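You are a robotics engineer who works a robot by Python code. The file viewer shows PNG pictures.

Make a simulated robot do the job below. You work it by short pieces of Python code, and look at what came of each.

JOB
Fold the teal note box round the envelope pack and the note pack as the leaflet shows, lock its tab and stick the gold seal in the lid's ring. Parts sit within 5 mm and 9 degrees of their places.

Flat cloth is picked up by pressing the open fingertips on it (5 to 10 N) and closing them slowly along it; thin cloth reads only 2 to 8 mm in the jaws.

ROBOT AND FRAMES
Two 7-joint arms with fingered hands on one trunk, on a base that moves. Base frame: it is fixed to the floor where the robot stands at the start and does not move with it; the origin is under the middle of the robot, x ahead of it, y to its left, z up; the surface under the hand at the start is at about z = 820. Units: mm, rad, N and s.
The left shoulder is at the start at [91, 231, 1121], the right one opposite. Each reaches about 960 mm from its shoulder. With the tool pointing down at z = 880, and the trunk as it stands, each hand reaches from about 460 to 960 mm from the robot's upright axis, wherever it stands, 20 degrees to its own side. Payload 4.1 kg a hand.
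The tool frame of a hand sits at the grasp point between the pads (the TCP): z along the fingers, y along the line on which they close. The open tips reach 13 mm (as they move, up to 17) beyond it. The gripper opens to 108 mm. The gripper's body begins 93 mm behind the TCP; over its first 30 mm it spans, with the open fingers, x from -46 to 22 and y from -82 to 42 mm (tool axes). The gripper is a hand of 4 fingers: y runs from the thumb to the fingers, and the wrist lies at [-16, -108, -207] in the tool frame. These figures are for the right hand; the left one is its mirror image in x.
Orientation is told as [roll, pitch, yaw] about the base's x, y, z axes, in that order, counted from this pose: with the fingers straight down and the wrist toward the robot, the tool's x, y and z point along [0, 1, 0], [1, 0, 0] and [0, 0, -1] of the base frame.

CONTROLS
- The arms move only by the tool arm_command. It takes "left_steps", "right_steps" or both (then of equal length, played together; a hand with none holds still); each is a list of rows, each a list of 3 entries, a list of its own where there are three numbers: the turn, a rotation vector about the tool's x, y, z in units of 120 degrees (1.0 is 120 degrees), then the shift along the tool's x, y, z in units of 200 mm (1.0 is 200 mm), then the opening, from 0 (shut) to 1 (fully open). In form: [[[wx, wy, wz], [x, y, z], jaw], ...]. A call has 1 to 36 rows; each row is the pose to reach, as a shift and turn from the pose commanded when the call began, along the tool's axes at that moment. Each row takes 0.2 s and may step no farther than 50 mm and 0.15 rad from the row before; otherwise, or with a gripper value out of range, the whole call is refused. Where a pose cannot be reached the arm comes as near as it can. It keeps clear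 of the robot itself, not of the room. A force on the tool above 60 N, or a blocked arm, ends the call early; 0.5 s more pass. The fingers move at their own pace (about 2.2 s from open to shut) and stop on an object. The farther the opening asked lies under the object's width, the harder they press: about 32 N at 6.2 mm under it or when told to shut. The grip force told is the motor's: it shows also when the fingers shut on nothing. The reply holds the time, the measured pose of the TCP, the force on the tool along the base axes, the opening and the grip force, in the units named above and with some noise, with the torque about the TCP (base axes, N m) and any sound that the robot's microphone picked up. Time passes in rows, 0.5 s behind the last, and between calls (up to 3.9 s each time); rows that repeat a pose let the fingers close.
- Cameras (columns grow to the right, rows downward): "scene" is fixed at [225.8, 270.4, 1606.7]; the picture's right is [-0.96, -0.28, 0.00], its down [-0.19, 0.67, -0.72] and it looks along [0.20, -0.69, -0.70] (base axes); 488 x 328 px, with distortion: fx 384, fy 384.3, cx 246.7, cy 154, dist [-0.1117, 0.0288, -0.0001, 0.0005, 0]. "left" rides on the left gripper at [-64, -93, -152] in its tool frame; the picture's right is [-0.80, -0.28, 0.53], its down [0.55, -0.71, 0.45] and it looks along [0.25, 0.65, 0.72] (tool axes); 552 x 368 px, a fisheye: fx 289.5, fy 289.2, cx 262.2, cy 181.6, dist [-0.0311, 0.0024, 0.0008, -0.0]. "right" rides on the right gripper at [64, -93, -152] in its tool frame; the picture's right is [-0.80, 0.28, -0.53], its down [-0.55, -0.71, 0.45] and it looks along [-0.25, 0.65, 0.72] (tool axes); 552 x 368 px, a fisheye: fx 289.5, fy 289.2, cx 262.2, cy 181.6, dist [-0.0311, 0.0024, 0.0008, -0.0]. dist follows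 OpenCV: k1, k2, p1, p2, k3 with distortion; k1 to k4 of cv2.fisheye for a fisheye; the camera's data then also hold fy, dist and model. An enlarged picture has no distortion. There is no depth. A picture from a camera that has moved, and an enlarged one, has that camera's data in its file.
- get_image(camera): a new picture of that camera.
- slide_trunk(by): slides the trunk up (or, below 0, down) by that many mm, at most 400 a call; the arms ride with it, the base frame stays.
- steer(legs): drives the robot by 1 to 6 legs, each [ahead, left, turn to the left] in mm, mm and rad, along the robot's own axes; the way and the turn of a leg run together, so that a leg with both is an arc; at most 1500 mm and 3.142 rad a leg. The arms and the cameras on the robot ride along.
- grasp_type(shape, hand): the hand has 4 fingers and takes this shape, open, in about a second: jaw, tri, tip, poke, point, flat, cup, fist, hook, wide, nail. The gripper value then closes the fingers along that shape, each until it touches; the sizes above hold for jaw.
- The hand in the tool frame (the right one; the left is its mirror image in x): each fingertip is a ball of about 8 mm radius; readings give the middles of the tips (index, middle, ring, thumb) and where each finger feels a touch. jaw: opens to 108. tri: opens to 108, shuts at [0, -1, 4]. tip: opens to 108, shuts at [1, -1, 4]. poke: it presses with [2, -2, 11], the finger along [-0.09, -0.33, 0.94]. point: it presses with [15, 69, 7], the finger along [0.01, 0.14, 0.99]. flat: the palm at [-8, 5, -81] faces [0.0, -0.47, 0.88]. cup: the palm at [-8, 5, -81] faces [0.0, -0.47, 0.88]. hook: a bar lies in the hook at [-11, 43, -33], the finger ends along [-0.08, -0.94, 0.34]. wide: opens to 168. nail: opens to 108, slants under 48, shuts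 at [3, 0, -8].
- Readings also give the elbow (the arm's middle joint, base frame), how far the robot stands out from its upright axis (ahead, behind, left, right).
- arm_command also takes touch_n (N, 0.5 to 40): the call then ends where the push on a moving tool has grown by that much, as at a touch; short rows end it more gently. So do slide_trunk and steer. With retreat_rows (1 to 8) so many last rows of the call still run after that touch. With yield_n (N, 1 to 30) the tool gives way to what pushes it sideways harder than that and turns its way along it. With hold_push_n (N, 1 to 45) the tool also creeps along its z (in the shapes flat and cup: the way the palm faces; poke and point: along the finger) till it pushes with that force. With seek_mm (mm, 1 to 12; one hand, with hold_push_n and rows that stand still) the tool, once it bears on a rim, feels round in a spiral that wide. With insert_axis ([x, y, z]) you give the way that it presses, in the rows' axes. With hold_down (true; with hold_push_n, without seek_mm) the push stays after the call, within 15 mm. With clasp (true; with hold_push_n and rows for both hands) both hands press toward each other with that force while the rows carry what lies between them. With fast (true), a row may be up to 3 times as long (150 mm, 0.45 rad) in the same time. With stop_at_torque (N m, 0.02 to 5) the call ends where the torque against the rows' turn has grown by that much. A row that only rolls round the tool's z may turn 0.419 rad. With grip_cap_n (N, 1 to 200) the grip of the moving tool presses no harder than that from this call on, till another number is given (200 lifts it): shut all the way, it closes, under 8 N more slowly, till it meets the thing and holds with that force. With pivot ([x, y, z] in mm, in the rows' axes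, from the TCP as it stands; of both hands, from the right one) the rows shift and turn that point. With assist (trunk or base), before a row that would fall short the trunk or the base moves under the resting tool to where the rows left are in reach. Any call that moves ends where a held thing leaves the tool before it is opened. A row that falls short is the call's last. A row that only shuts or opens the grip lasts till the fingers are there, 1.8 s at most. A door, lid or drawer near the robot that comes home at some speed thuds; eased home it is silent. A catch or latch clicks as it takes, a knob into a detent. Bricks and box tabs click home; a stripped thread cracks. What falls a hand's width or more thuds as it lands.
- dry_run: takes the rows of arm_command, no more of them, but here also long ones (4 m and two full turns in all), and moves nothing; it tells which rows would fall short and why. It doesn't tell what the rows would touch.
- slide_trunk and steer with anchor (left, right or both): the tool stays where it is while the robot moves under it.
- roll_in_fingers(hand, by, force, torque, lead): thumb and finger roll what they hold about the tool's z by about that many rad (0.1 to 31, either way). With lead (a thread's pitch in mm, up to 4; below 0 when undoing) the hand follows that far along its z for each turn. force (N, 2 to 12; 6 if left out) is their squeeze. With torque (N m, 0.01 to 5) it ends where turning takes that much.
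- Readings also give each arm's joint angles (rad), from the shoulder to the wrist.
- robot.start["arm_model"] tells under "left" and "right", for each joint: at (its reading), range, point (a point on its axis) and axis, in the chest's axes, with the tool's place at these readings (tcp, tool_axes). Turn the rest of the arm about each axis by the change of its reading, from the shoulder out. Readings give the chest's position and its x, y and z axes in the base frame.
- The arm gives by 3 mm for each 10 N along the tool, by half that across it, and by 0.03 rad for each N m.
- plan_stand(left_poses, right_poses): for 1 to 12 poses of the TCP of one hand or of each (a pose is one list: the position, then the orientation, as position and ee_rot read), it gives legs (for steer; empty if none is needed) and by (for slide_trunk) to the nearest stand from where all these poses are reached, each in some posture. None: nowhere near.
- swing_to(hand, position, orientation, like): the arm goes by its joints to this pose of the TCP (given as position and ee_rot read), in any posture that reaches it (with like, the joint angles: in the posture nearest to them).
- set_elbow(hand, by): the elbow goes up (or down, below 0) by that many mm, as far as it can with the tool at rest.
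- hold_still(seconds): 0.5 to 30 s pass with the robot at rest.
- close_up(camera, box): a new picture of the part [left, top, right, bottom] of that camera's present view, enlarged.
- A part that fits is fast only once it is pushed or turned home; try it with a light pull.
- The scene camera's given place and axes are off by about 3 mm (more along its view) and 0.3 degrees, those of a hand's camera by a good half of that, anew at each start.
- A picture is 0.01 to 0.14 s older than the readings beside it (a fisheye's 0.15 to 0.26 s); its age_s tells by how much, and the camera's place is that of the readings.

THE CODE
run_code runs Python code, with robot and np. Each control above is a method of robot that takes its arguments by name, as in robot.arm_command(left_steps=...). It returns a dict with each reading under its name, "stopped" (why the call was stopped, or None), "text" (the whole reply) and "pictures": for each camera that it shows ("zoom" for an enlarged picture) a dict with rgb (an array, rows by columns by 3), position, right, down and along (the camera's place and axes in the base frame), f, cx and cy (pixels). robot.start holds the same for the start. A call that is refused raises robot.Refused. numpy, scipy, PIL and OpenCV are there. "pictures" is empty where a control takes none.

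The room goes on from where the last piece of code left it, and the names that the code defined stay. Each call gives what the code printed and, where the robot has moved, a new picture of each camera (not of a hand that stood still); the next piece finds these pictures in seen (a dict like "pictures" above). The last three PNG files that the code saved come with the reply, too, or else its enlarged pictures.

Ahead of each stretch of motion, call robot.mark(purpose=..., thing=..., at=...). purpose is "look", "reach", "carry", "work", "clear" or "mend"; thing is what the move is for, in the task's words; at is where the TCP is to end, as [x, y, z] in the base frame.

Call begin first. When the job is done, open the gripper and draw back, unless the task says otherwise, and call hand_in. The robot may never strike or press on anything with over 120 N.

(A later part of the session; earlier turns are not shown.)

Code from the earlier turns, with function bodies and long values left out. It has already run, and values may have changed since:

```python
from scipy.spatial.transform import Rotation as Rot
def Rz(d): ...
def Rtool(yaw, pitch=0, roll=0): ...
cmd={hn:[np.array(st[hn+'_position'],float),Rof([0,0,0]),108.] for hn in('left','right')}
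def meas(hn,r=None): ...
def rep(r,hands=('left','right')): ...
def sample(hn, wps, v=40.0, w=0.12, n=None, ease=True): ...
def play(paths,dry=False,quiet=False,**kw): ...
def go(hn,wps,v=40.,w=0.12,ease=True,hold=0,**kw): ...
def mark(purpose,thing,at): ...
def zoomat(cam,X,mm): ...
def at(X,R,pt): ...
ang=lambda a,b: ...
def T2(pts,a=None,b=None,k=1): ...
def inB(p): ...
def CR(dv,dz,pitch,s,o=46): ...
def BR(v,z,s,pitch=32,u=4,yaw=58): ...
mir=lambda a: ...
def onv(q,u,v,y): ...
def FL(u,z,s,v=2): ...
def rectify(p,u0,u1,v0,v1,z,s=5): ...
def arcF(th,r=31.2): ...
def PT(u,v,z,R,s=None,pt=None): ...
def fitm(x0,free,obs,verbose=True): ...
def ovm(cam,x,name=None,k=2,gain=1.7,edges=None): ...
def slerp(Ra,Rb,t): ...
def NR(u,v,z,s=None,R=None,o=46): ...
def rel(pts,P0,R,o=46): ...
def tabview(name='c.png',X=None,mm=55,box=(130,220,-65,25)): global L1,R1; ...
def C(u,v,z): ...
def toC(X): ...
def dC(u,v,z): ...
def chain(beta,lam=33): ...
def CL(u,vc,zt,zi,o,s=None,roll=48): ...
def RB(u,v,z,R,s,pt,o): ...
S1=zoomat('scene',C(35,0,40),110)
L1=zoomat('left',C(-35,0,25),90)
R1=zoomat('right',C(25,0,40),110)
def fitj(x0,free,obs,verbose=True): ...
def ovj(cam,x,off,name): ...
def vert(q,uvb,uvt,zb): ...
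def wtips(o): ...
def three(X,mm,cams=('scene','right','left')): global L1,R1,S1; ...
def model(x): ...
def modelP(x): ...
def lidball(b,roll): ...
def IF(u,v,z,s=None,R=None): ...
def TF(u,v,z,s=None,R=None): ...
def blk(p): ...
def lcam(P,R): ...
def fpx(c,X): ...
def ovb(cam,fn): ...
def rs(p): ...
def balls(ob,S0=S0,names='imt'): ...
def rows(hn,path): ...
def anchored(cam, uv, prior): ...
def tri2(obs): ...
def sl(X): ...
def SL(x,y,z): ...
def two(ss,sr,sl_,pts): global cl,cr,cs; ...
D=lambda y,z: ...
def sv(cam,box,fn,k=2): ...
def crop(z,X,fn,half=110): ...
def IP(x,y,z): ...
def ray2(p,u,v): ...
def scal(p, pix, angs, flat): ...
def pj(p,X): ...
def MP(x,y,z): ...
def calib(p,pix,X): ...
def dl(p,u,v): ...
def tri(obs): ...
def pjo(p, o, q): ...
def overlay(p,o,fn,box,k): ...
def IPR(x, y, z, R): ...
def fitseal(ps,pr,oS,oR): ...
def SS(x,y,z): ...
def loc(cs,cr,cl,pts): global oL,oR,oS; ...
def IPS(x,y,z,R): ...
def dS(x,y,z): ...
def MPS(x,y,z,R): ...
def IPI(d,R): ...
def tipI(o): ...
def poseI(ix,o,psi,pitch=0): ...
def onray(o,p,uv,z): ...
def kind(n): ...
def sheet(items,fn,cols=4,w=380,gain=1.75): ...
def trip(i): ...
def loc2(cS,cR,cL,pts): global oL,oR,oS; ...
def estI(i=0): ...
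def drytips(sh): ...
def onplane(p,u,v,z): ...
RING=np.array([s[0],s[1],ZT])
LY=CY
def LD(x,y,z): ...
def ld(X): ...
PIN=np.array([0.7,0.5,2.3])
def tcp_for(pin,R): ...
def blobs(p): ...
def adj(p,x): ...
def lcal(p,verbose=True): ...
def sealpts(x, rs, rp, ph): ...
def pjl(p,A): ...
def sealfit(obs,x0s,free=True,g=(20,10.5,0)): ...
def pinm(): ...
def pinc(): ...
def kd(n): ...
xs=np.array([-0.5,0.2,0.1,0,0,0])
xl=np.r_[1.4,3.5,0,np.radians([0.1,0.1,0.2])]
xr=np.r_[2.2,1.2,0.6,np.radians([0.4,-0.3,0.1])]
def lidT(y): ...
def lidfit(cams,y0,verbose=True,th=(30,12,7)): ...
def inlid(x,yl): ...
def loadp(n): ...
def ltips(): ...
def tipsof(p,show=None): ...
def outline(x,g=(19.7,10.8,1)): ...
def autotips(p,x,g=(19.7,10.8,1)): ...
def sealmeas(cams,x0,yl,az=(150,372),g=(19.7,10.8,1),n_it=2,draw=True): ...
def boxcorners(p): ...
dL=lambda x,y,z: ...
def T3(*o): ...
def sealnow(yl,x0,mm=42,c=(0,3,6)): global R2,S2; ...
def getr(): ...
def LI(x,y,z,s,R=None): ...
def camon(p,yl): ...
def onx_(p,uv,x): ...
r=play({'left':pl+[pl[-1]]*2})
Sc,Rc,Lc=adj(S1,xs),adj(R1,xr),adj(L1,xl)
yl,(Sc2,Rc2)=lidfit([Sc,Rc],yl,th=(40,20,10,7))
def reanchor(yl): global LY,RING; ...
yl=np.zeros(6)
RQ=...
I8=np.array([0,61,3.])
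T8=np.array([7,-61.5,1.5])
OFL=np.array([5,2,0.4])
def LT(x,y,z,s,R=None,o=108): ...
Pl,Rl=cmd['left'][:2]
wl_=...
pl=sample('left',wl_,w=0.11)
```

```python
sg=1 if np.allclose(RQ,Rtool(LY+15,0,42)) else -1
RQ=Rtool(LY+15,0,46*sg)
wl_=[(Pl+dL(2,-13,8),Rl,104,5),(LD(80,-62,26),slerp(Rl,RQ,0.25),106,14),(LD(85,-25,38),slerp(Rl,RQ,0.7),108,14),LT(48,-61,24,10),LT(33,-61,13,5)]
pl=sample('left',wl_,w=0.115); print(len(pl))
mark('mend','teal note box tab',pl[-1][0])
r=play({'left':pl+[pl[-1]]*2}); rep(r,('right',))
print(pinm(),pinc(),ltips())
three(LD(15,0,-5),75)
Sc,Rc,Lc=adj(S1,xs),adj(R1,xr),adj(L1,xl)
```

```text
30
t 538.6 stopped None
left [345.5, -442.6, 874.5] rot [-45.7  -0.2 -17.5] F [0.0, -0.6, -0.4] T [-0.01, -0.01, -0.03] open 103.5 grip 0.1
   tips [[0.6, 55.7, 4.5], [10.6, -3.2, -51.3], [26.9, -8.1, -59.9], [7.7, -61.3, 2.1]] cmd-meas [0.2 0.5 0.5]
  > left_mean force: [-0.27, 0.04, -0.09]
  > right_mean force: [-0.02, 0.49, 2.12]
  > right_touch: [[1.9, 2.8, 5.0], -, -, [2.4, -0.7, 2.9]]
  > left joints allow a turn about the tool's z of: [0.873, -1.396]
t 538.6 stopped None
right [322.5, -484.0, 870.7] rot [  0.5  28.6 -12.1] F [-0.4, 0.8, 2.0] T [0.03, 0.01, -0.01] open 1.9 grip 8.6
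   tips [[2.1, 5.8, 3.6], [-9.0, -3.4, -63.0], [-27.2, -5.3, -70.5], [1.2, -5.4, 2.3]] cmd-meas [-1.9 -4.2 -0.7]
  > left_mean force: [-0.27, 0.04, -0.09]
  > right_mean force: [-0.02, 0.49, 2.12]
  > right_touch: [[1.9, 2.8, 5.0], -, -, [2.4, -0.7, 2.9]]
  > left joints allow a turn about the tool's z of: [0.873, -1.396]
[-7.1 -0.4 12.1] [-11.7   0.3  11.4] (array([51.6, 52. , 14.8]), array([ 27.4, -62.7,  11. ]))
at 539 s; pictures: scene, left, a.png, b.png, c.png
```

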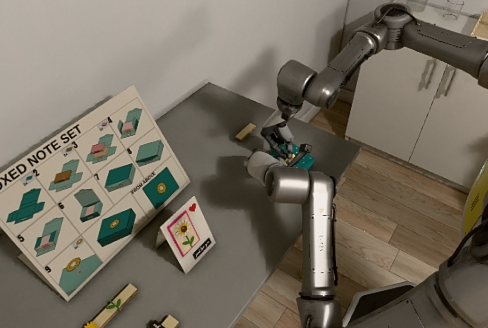

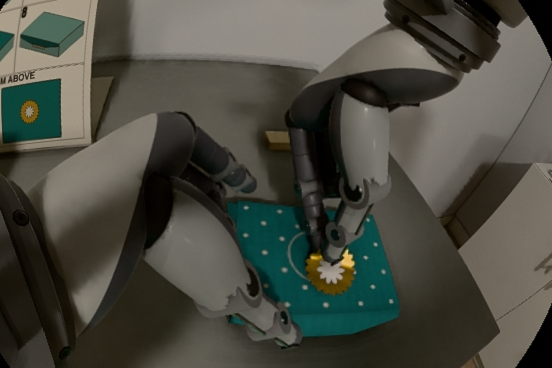

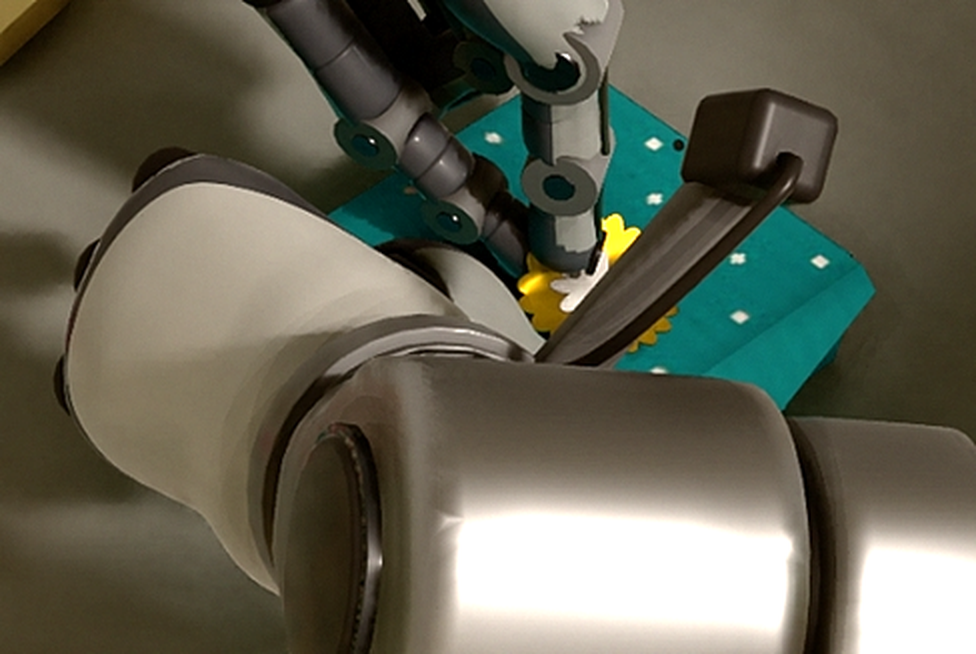

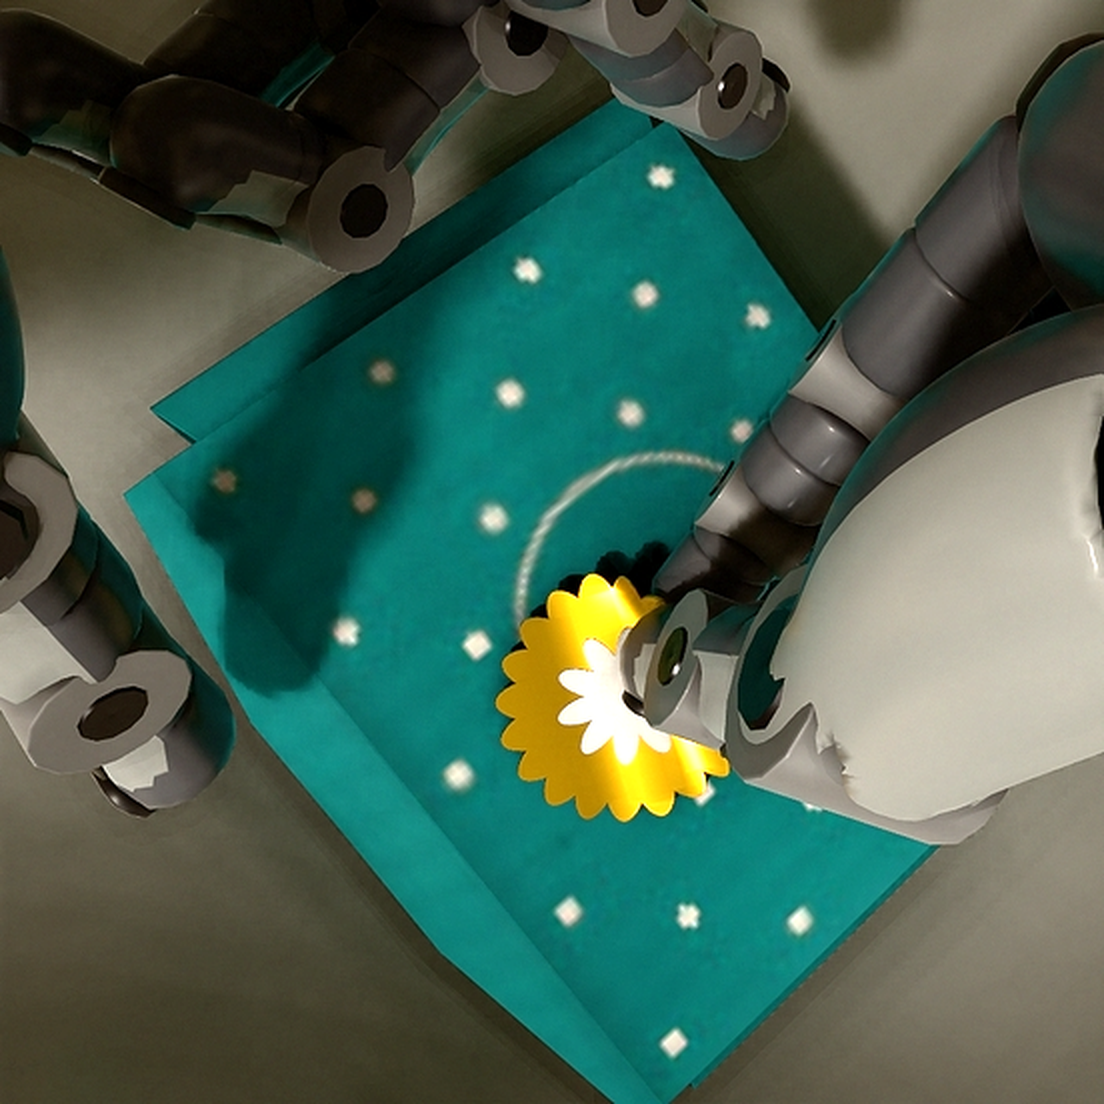

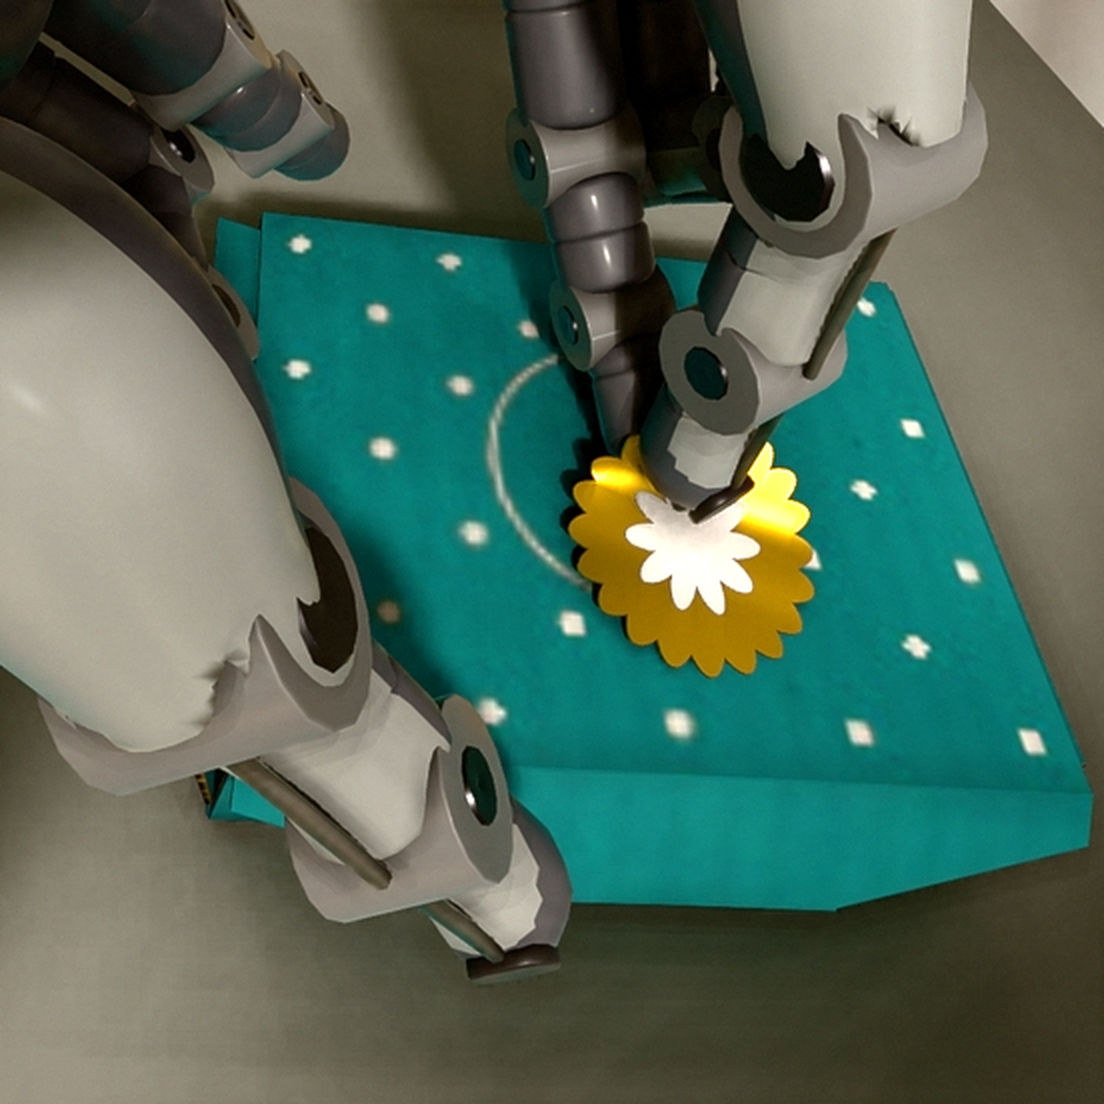

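```python
Rc2=camon(Rc,np.zeros(6)); Lc2=camon(Lc,np.zeros(6)); Sc2=camon(Sc,np.zeros(6))
print('index',T3((Rc2,(744,114)),(Lc2,(311,141))),'thumb',T3((Rc2,(178,752)),(Lc2,(511,893))))
print('index DIP face',T3((Rc2,(731,86)),(Lc2,(307,88))),'thumb IP face',T3((Rc2,(113,714)),(Lc2,(480,784))))
print('lipCR',T3((Rc2,(440,950)),(Lc2,(836,908))),'lidBL',T3((Rc2,(672,124)),(Lc2,(263,212))),'wallLB',T3((Rc2,(619,96)),(Lc2,(218,218))))
print('mid knuckle',T3((Rc2,(363,210)),(Lc2,(228,305))))
print(ltips())
```

```text
cam n 18 x [-1.1 -0.1  0.1] [-0.1  0.1  0.1] rms 0.8400000000000001
cam n 17 x [ 2.  -1.3  0.6] [-0.1 -0.3  0. ] rms 0.645
cam n 7 x [-0.4  1.9  0.2] [-0.1 -0.   0. ] rms 0.66
index (array([55.2, 52.3, 14. ]), np.float64(0.1)) thumb (array([ 29.7, -64.7,  10. ]), np.float64(0.3))
index DIP face (array([58.9, 44.3, 33.5]), np.float64(0.2)) thumb IP face (array([ 40.4, -62.2,  36.5]), np.float64(0.1))
lipCR (array([-22.9, -59. , -11.9]), np.float64(0.3)) lidBL (array([61.3, 47.6, -1. ]), np.float64(0.5)) wallLB (array([69.4, 41.6,  2.7]), np.float64(0.6))
mid knuckle (array([70.3, -7.2, 41.2]), np.float64(0.3))
(array([51.6, 52. , 14.8]), array([ 27.4, -62.7,  11. ]))
at 539 s; pictures: none, as the robot has not moved
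```

```python
OFL=np.array([2.6,-1.3,-0.9]); T8=np.array([7.7,-61.3,2.1]); I8=np.array([0.3,58,4.2])
RQ2=Rtool(LY+10,5,44*sg)
fin=LT(20,-60,-12,1.5,RQ2)
rel=lambda q,p:np.round(ld(q[0]+q[1]@np.array(p,float))+OFL,1)
print('I',rel(fin,I8),'T',rel(fin,T8),'DIP',rel(fin,I8+[0,-6.8,-17.5]),'IP',rel(fin,T8+[0,5.2,-25.2]),'cam',rel(fin,[-64,-93,-152]))
P,R=meas('left'); kn=R.T@(LD(*(np.array([70.3,-7.2,41.2])-OFL))-P); print('mid knuckle tool',kn,'final',rel(fin,kn),'ring knuckle',rel(fin,kn+[28,0,-5]))
wl_=[LT(23,-61,2,3,RQ2),LT(20.5,-60.5,-6,2,RQ2),fin]
pl=sample('left',wl_,w=0.04); print(len(pl))
for q in pl[::2]: print(rel(q,I8),rel(q,T8))
play({'left':pl},dry=True)
```

```text
I [33.9 57.9  2. ] T [ 20. -60. -12.] DIP [44.5 48.  14. ] IP [ 37.9 -59.5   6.5] cam [  66.7 -114.5  145.3]
mid knuckle tool [  2.4   4.1 -36.7] final [53.6 -2.5 25.2] ring knuckle [77.1 -5.3  9.4]
15
[51.7 53.7 15.2] [ 28.8 -63.5   9.8]
[45.  55.3 15.9] [ 25.3 -62.3   7.2]
[38.8 56.6 16. ] [ 23.1 -61.3   3.7]
[35.8 57.1 14.1] [ 21.9 -60.8   0.1]
[34.7 57.3  9.8] [ 20.8 -60.6  -4.3]
[34.2 57.5  6.4] [ 20.3 -60.4  -7.6]
[33.9 57.8  4. ] [ 20.  -60.2 -10.1]
[33.9 57.9  2. ] [ 20. -60. -12.]
every row is in reach
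left fingertips at the last pose, as now bent (base frame): [[390.0, -481.0, 858.0], [350.0, -415.0, 887.0], [353.0, -396.0, 881.0], [285.0, -430.0, 845.0]]
at 539 s; pictures: scene
```

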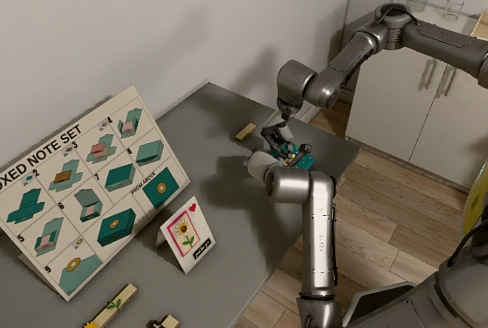

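```python
RQ2=Rtool(LY+10,5,40*sg)
fin=LT(23,-60,-12,1.5,RQ2)
print('I',rel(fin,I8),'mid rim',rel(fin,[20,4,-27.7]),'ring rim',rel(fin,[37,0,-36]),'cam',rel(fin,[-64,-93,-152]))
wl_=[LT(25,-61,2,3,RQ2),LT(23.5,-60.5,-6,2,RQ2),fin]
pl=sample('left',wl_,w=0.045); print(len(pl))
mark('mend','teal note box tab',pl[-1][0])
r=play({'left':pl+[pl[-1]]*2}); rep(r,('right',))
print(pinm(),pinc(),ltips())
three(LD(15,0,-5),75)
Rc2=camon(adj(R1,xr),np.zeros(6)); Lc2=camon(adj(L1,xl),np.zeros(6))
```

```text
I [36.7 58.   1.5] mid rim [62.2 -2.2  8.6] ring rim [79.7 -8.9  3.7] cam [  58.5 -112.9  148.7]
14
t 542.3 stopped None
left [340.0, -455.2, 857.7] rot [-39.9  -4.9 -22.6] F [0.1, 0.8, 1.3] T [0.02, 0.03, -0.02] open 103.8 grip 0.0
   tips [[0.6, 55.7, 4.5], [10.6, -3.2, -51.3], [26.9, -8.1, -59.9], [7.7, -61.3, 2.1]] cmd-meas [ 1.8 -0.8 -0.6]
  > left_mean force: [-0.15, 0.65, 1.02]
  > left_touch: [-, -, -, [8.8, -53.8, 5.0]]
  > right_mean force: [-0.4, 0.24, 2.02]
  > right_touch: [[1.5, 2.6, 5.9], -, -, [1.2, -0.1, 2.4]]
  > left joints allow a turn about the tool's z of: [0.873, -1.047]
t 542.3 stopped None
right [322.3, -484.0, 870.7] rot [  0.5  28.6 -12.1] F [0.0, 0.2, 2.3] T [0.0, 0.01, -0.02] open 1.3 grip 4.2
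   tips [[2.1, 5.8, 3.6], [-10.7, -2.3, -62.2], [-27.6, -5.6, -69.4], [1.4, -5.8, 3.0]] cmd-meas [-1.7 -4.2 -0.7]
  > left_mean force: [-0.15, 0.65, 1.02]
  > left_touch: [-, -, -, [8.8, -53.8, 5.0]]
  > right_mean force: [-0.4, 0.24, 2.02]
  > right_touch: [[1.5, 2.6, 5.9], -, -, [1.2, -0.1, 2.4]]
  > left joints allow a turn about the tool's z of: [0.873, -1.047]
[-7.2 -0.5 12.1] [-11.7   0.3  11.4] (array([33.6, 55.1,  2.4]), array([ 20. , -60.7, -10.4]))
cam n 17 x [-1.  -0.3  0.4] [-0.1  0.1  0.1] rms 1.125
cam n 18 x [ 3.6 -2.4  0.4] [ 0.1 -0.1 -0.1] rms 0.8999999999999999
at 542 s; pictures: scene, left, a.png, b.png, c.png
```

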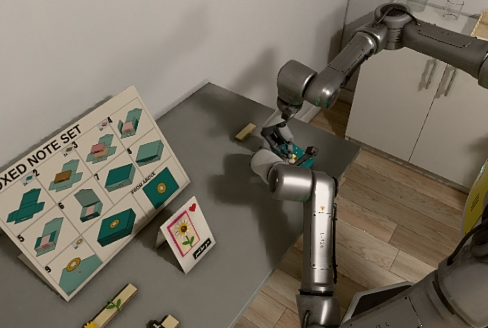

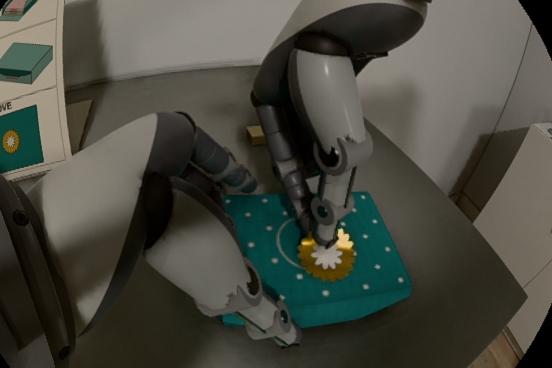

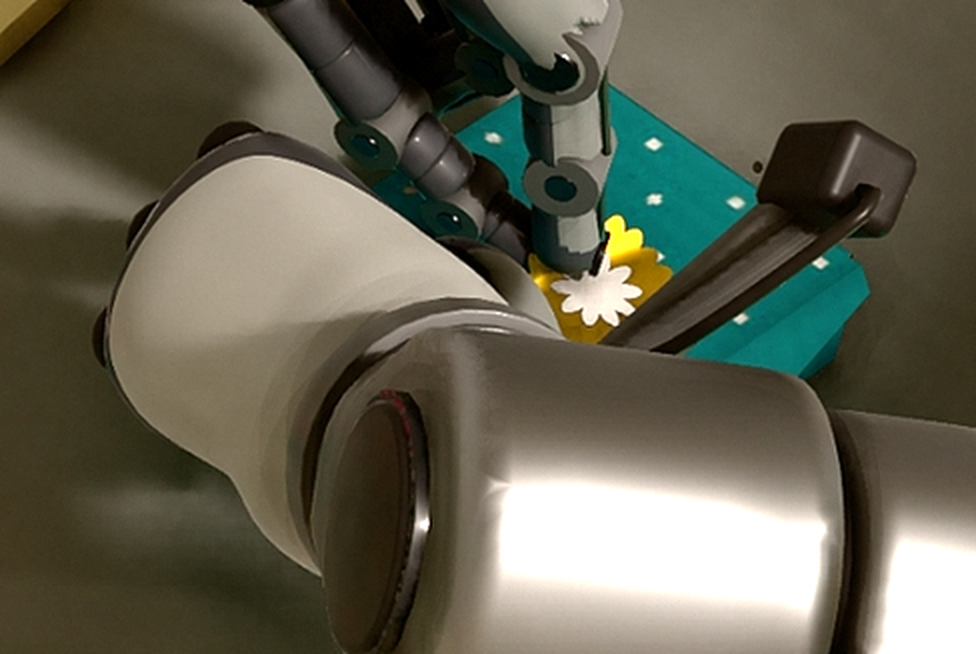

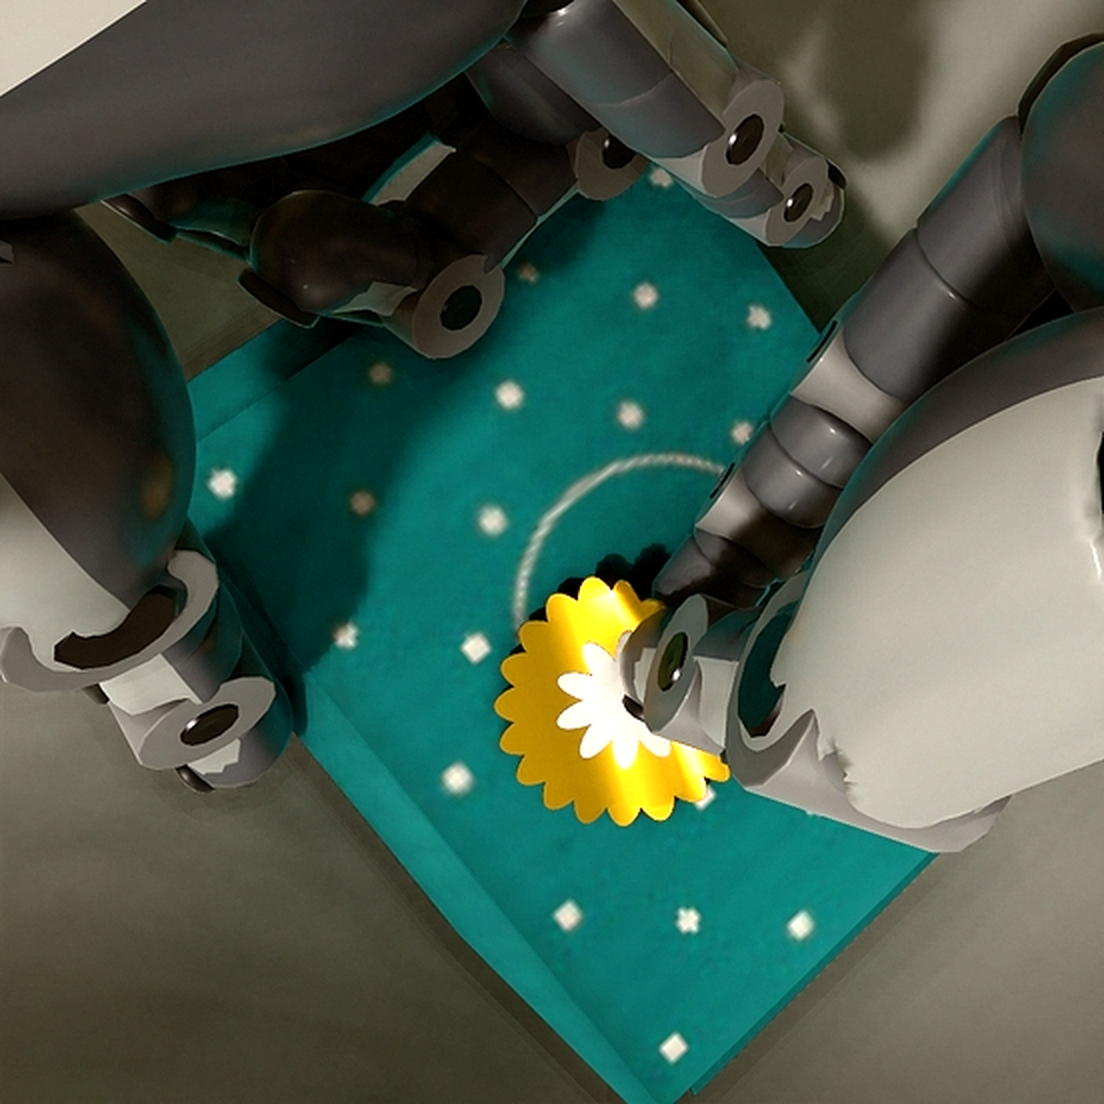

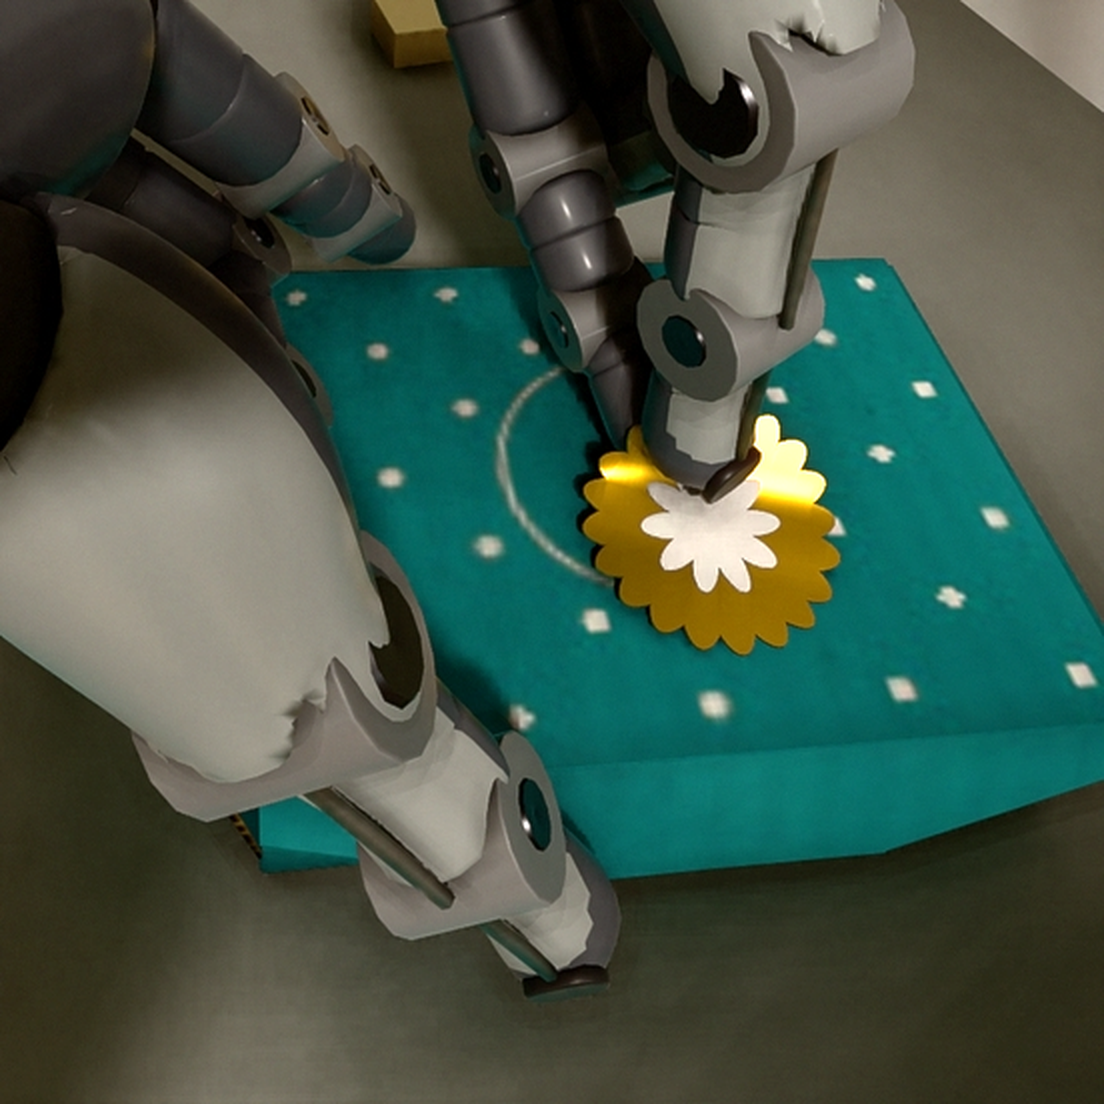

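```python
Pl,Rl=cmd['left'][:2]
pl=sample('left',[(Pl+dL(0,2.5,-1.2),Rl,90,0.4)])
print(len(pl))
mark('mend','teal note box tab',pl[-1][0])
r=play({'left':pl+[pl[-1]]*3},grip_cap_n=8); rep(r,('right',))
print(pinm(),pinc(),ltips())
three(LD(15,0,-5),75)
Rc2=camon(adj(R1,xr),np.zeros(6)); Lc2=camon(adj(L1,xl),np.zeros(6))
```

```text
8
t 545.1 stopped None
left [343.1, -455.4, 855.8] rot [-40.   -5.3 -22.5] F [-0.2, 0.0, 2.0] T [-0.06, -0.13, 0.04] open 97.8 grip 7.5
   tips [[-1.0, 52.7, 4.9], [10.9, -3.4, -63.0], [26.8, -3.3, -70.6], [6.7, -55.2, 3.2]] cmd-meas [ 0.8 -2.   0.1]
  > left_mean force: [-0.18, 0.79, 1.31]
  > left_touch: [[2.5, 49.3, 6.6], -, -, [6.1, -49.8, 4.5]]
  > right_mean force: [0.32, -0.44, 2.31]
  > right_touch: [[2.4, 2.8, 5.1], -, -, [2.0, 1.3, 2.4]]
  > left joints allow a turn about the tool's z of: [0.873, -1.047]
  > heard: click
t 545.1 stopped None
right [322.4, -484.2, 870.9] rot [  0.5  28.5 -12.1] F [1.0, -0.9, 2.8] T [-0.01, -0.01, 0.04] open 1.3 grip 9.7
   tips [[2.1, 5.8, 3.6], [-9.7, -2.9, -63.5], [-26.6, -5.2, -70.5], [1.7, -5.3, 1.6]] cmd-meas [-1.8 -4.  -0.9]
  > left_mean force: [-0.18, 0.79, 1.31]
  > left_touch: [[2.5, 49.3, 6.6], -, -, [6.1, -49.8, 4.5]]
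  > right_mean force: [0.32, -0.44, 2.31]
  > right_touch: [[2.4, 2.8, 5.1], -, -, [2.0, 1.3, 2.4]]
  > left joints allow a turn about the tool's z of: [0.873, -1.047]
  > heard: click
[-7.3 -0.3 12.3] [-11.7   0.3  11.4] (array([33.2, 55. ,  1.2]), array([ 21. , -51.6, -12.3]))
cam n 17 x [-3.4  1.9 -0.2] [-0.1  0.2  1.6] rms 1.1400000000000001
cam n 17 x [-1.8 -0.7  0.3] [-0.  -0.1  1.4] rms 0.915
at 545 s; pictures: scene, left, a.png, b.png, c.png
```

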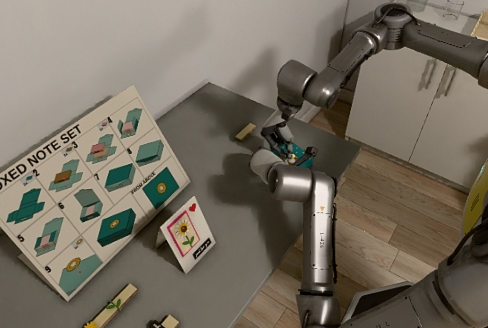

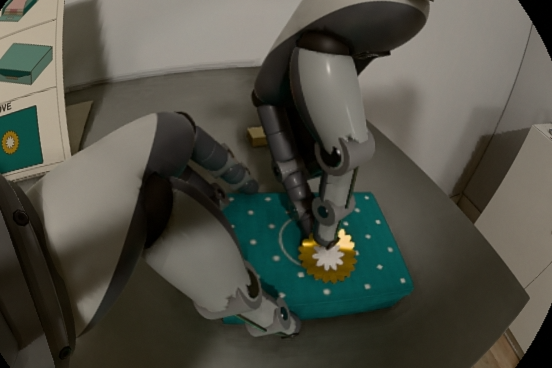

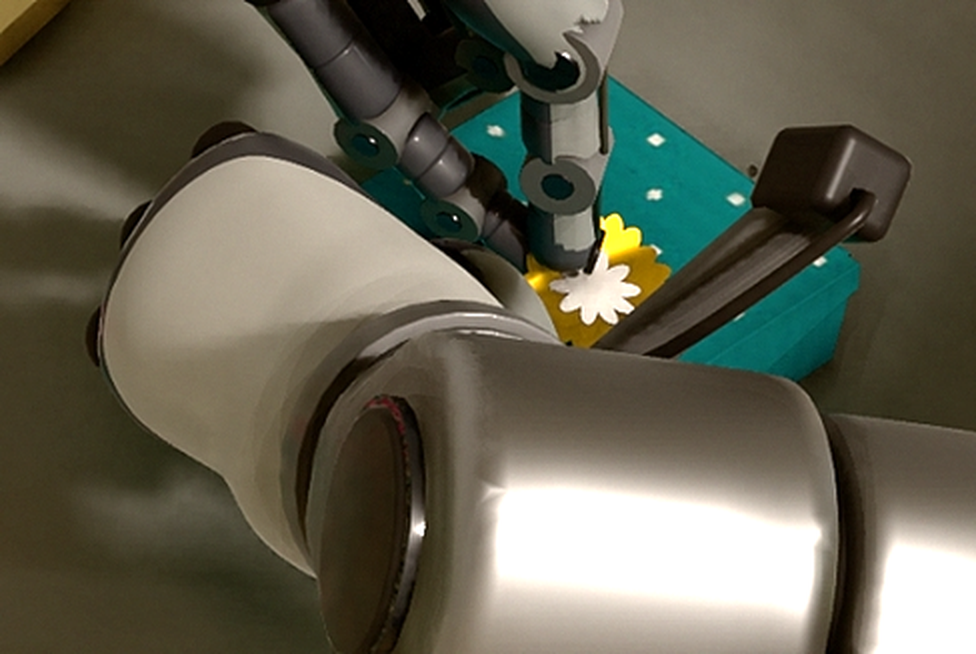

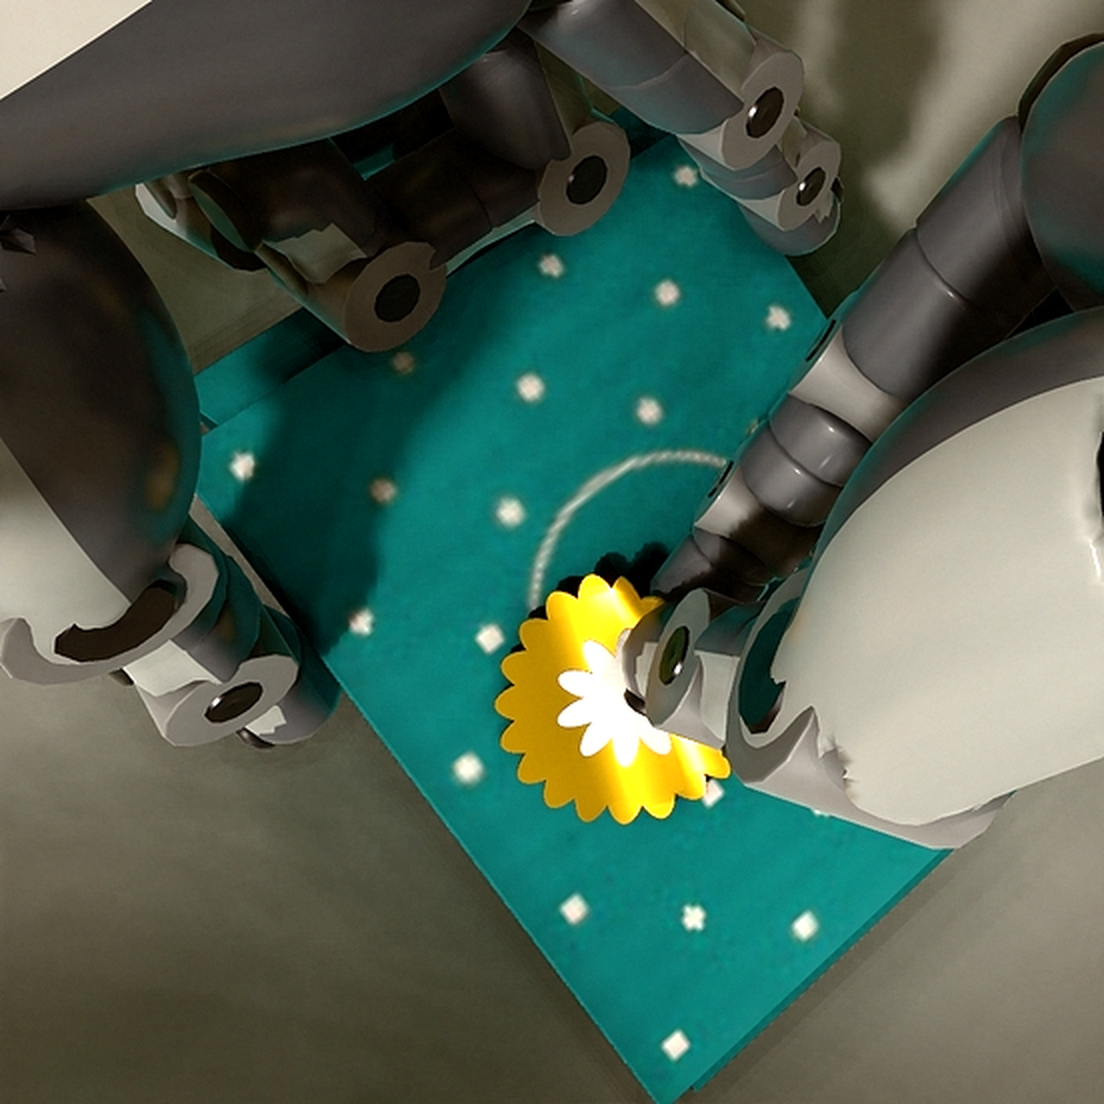

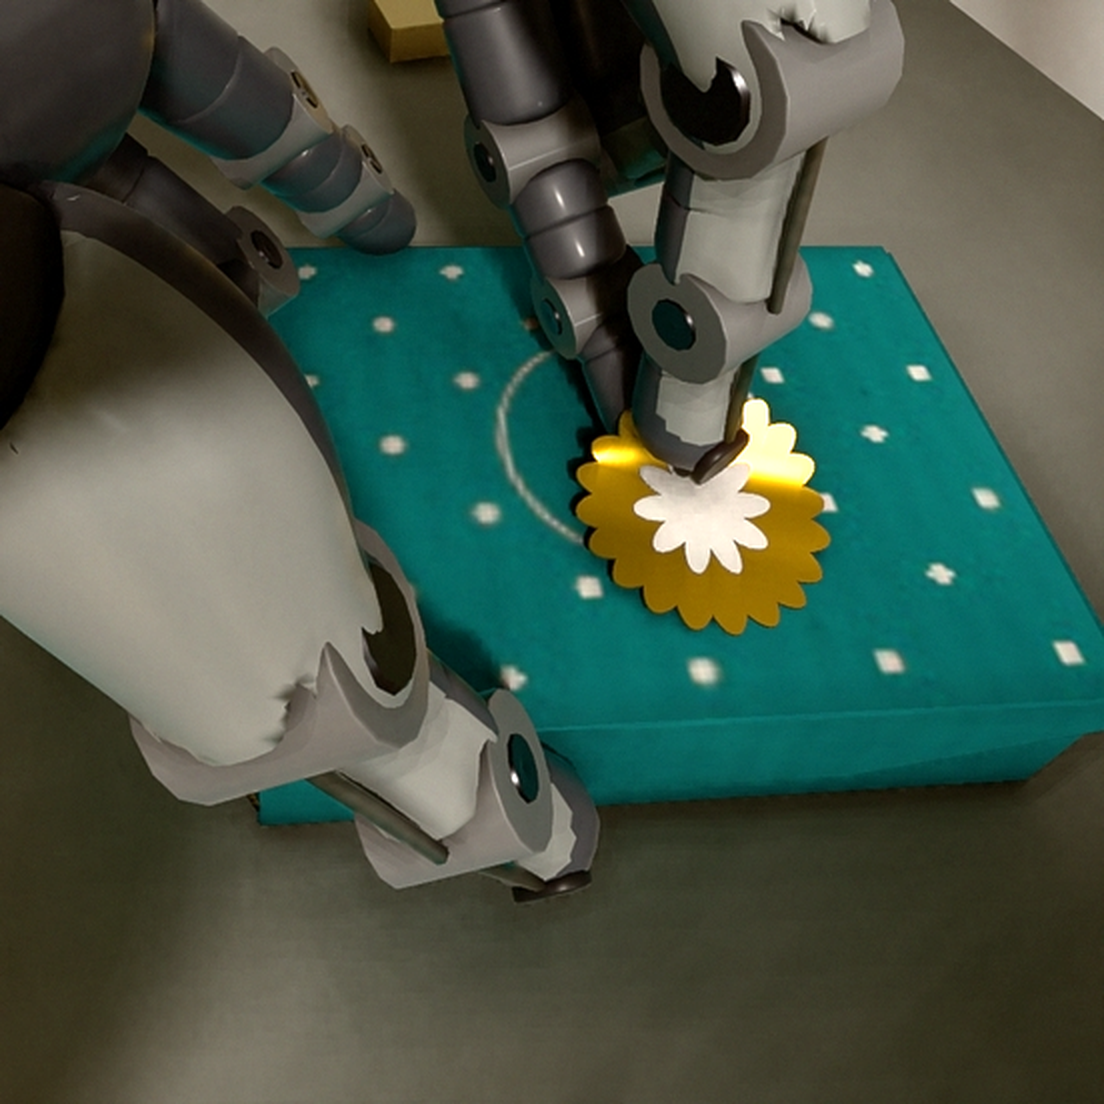

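```python
Sc,Rc,Lc=adj(S1,xs),adj(R1,xr),adj(L1,xl)
yl,cs=lidfit([Sc,Rc,Lc],[1,2,0,1.5,0,0],th=(25,12,7))
reanchor(yl); yl=np.zeros(6)
def sealnow(x0,cams=('right','left'),mm=45,c=(0,-3,2),az=(150,372)):
    global CS
    CS=[camon(adj(zoomat(k,LD(*c),mm),{'scene':xs,'right':xr,'left':xl}[k]),np.zeros(6)) for k in cams]
    x=sealmeas(CS,x0,np.zeros(6),az=az); print('pinch',pinm().round(1),'hub to pinch',np.round(pinm()-x[:3],1),np.linalg.norm(pinm()-x[:3]).round(1)); return x
xsl=sealnow([-6,-16,3.3,0.16,-0.02,0],c=(-3,-8,2),mm=50)
```

```text
lid [-2.1  1.4  0.3  1.7  0.1  0.2] offs [-0.   0.  -0.  -1.8  0.1  0.4  1.9 -0.6  0.9] n [6, 17, 17] rms 1.05
RING [ 327.  -478.8  856.3] LY -34.37934983098179
cam n 11 x [-2.1  0.3  0.4] [ 0.  -0.1  0. ] rms 1.365
cam n 14 x [ 1.1 -0.7  0. ] [ 0.  -0.4 -0. ] rms 0.54
n [(12, 6), (11, 5)] rms 2.34 centre [ -5.5 -15.6   3.3] in lid: centre,tilt,az,spin (array([ -5.5, -15.6,   3.3]), np.float64(8.5), 82, np.float64(-1.7))
pinch [-6.7 -1.6 12.3] hub to pinch [-1.2 14.   9. ] 16.7
at 545 s; pictures: d.png
```

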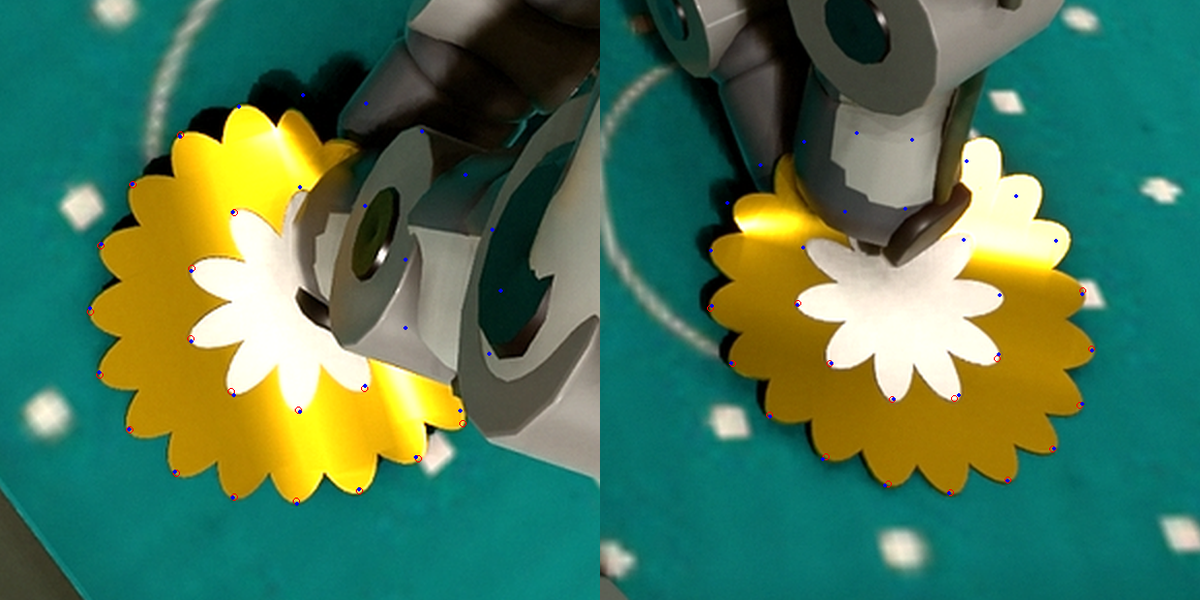

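```python
Pr,Rr=cmd['right'][:2]; pin=Pr+Rr@PIN
Rn=Rz(-1.0)@Rr
wr_=[(tcp_for(pin+dL(1.5,4,1.0),Rr),Rr,0,1.5),(tcp_for(pin+dL(5.5,15.3,0.8),Rn),Rn,0,2)]
mark('carry','gold seal',wr_[-1][0])
r=go('right',wr_,w=0.02,hold=2); rep(r,('left',))
xsl=sealnow([0,0,3.5,0.16,-0.02,0],c=(0,0,2),mm=50)
three(LD(10,0,-5),75)
```

```text
t 548.0 stopped None
right [338.5, -491.4, 870.8] rot [  0.5  28.9 -13.1] F [0.8, 0.8, 0.4] T [0.01, 0.02, 0.0] open 2.3 grip 4.8
   tips [[2.5, 6.7, 3.1], [-9.5, -3.2, -61.3], [-28.1, -4.7, -69.3], [2.7, -6.3, 2.1]] cmd-meas [-2.2 -0.9 -0. ]
  > left_mean force: [0.46, 0.64, 1.4]
  > left_touch: [[1.7, 49.0, 6.5], -, -, [6.2, -49.3, 4.5]]
  > right_mean force: [-0.21, 0.35, 1.02]
  > right_touch: [[2.8, 1.5, 3.7], -, -, [0.9, 1.5, 3.4]]
  > right joints allow a turn about the tool's z of: [1.92, -2.269]
t 548.0 stopped None
left [343.2, -455.4, 855.9] rot [-40.   -5.3 -22.5] F [0.1, 0.9, 0.8] T [-0.08, -0.13, 0.02] open 97.4 grip 8.6
   tips [[-1.0, 52.7, 4.9], [10.9, -3.4, -63.0], [26.8, -3.3, -70.6], [6.7, -55.2, 3.2]] cmd-meas [ 0.7 -2.  -0. ]
  > left_mean force: [0.46, 0.64, 1.4]
  > left_touch: [[1.7, 49.0, 6.5], -, -, [6.2, -49.3, 4.5]]
  > right_mean force: [-0.21, 0.35, 1.02]
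  > right_touch: [[2.8, 1.5, 3.7], -, -, [0.9, 1.5, 3.4]]
  > right joints allow a turn about the tool's z of: [1.92, -2.269]
cam n 17 x [-1.2  0.   0.8] [-0.  -0.   0.1] rms 1.17
cam n 18 x [ 0.8 -0.3 -0.3] [-0.1 -0.4 -0.1] rms 1.0050000000000001
n [(12, 6), (11, 6)] rms 2.31 centre [-0.4  0.6  3.5] in lid: centre,tilt,az,spin (array([-0.4,  0.6,  3.5]), np.float64(9.5), 83, np.float64(-0.5))
pinch [-3.5 15.8 12.2] hub to pinch [-3.1 15.1  8.8] 17.8
at 548 s; pictures: scene, right, a.png, b.png, c.png
```

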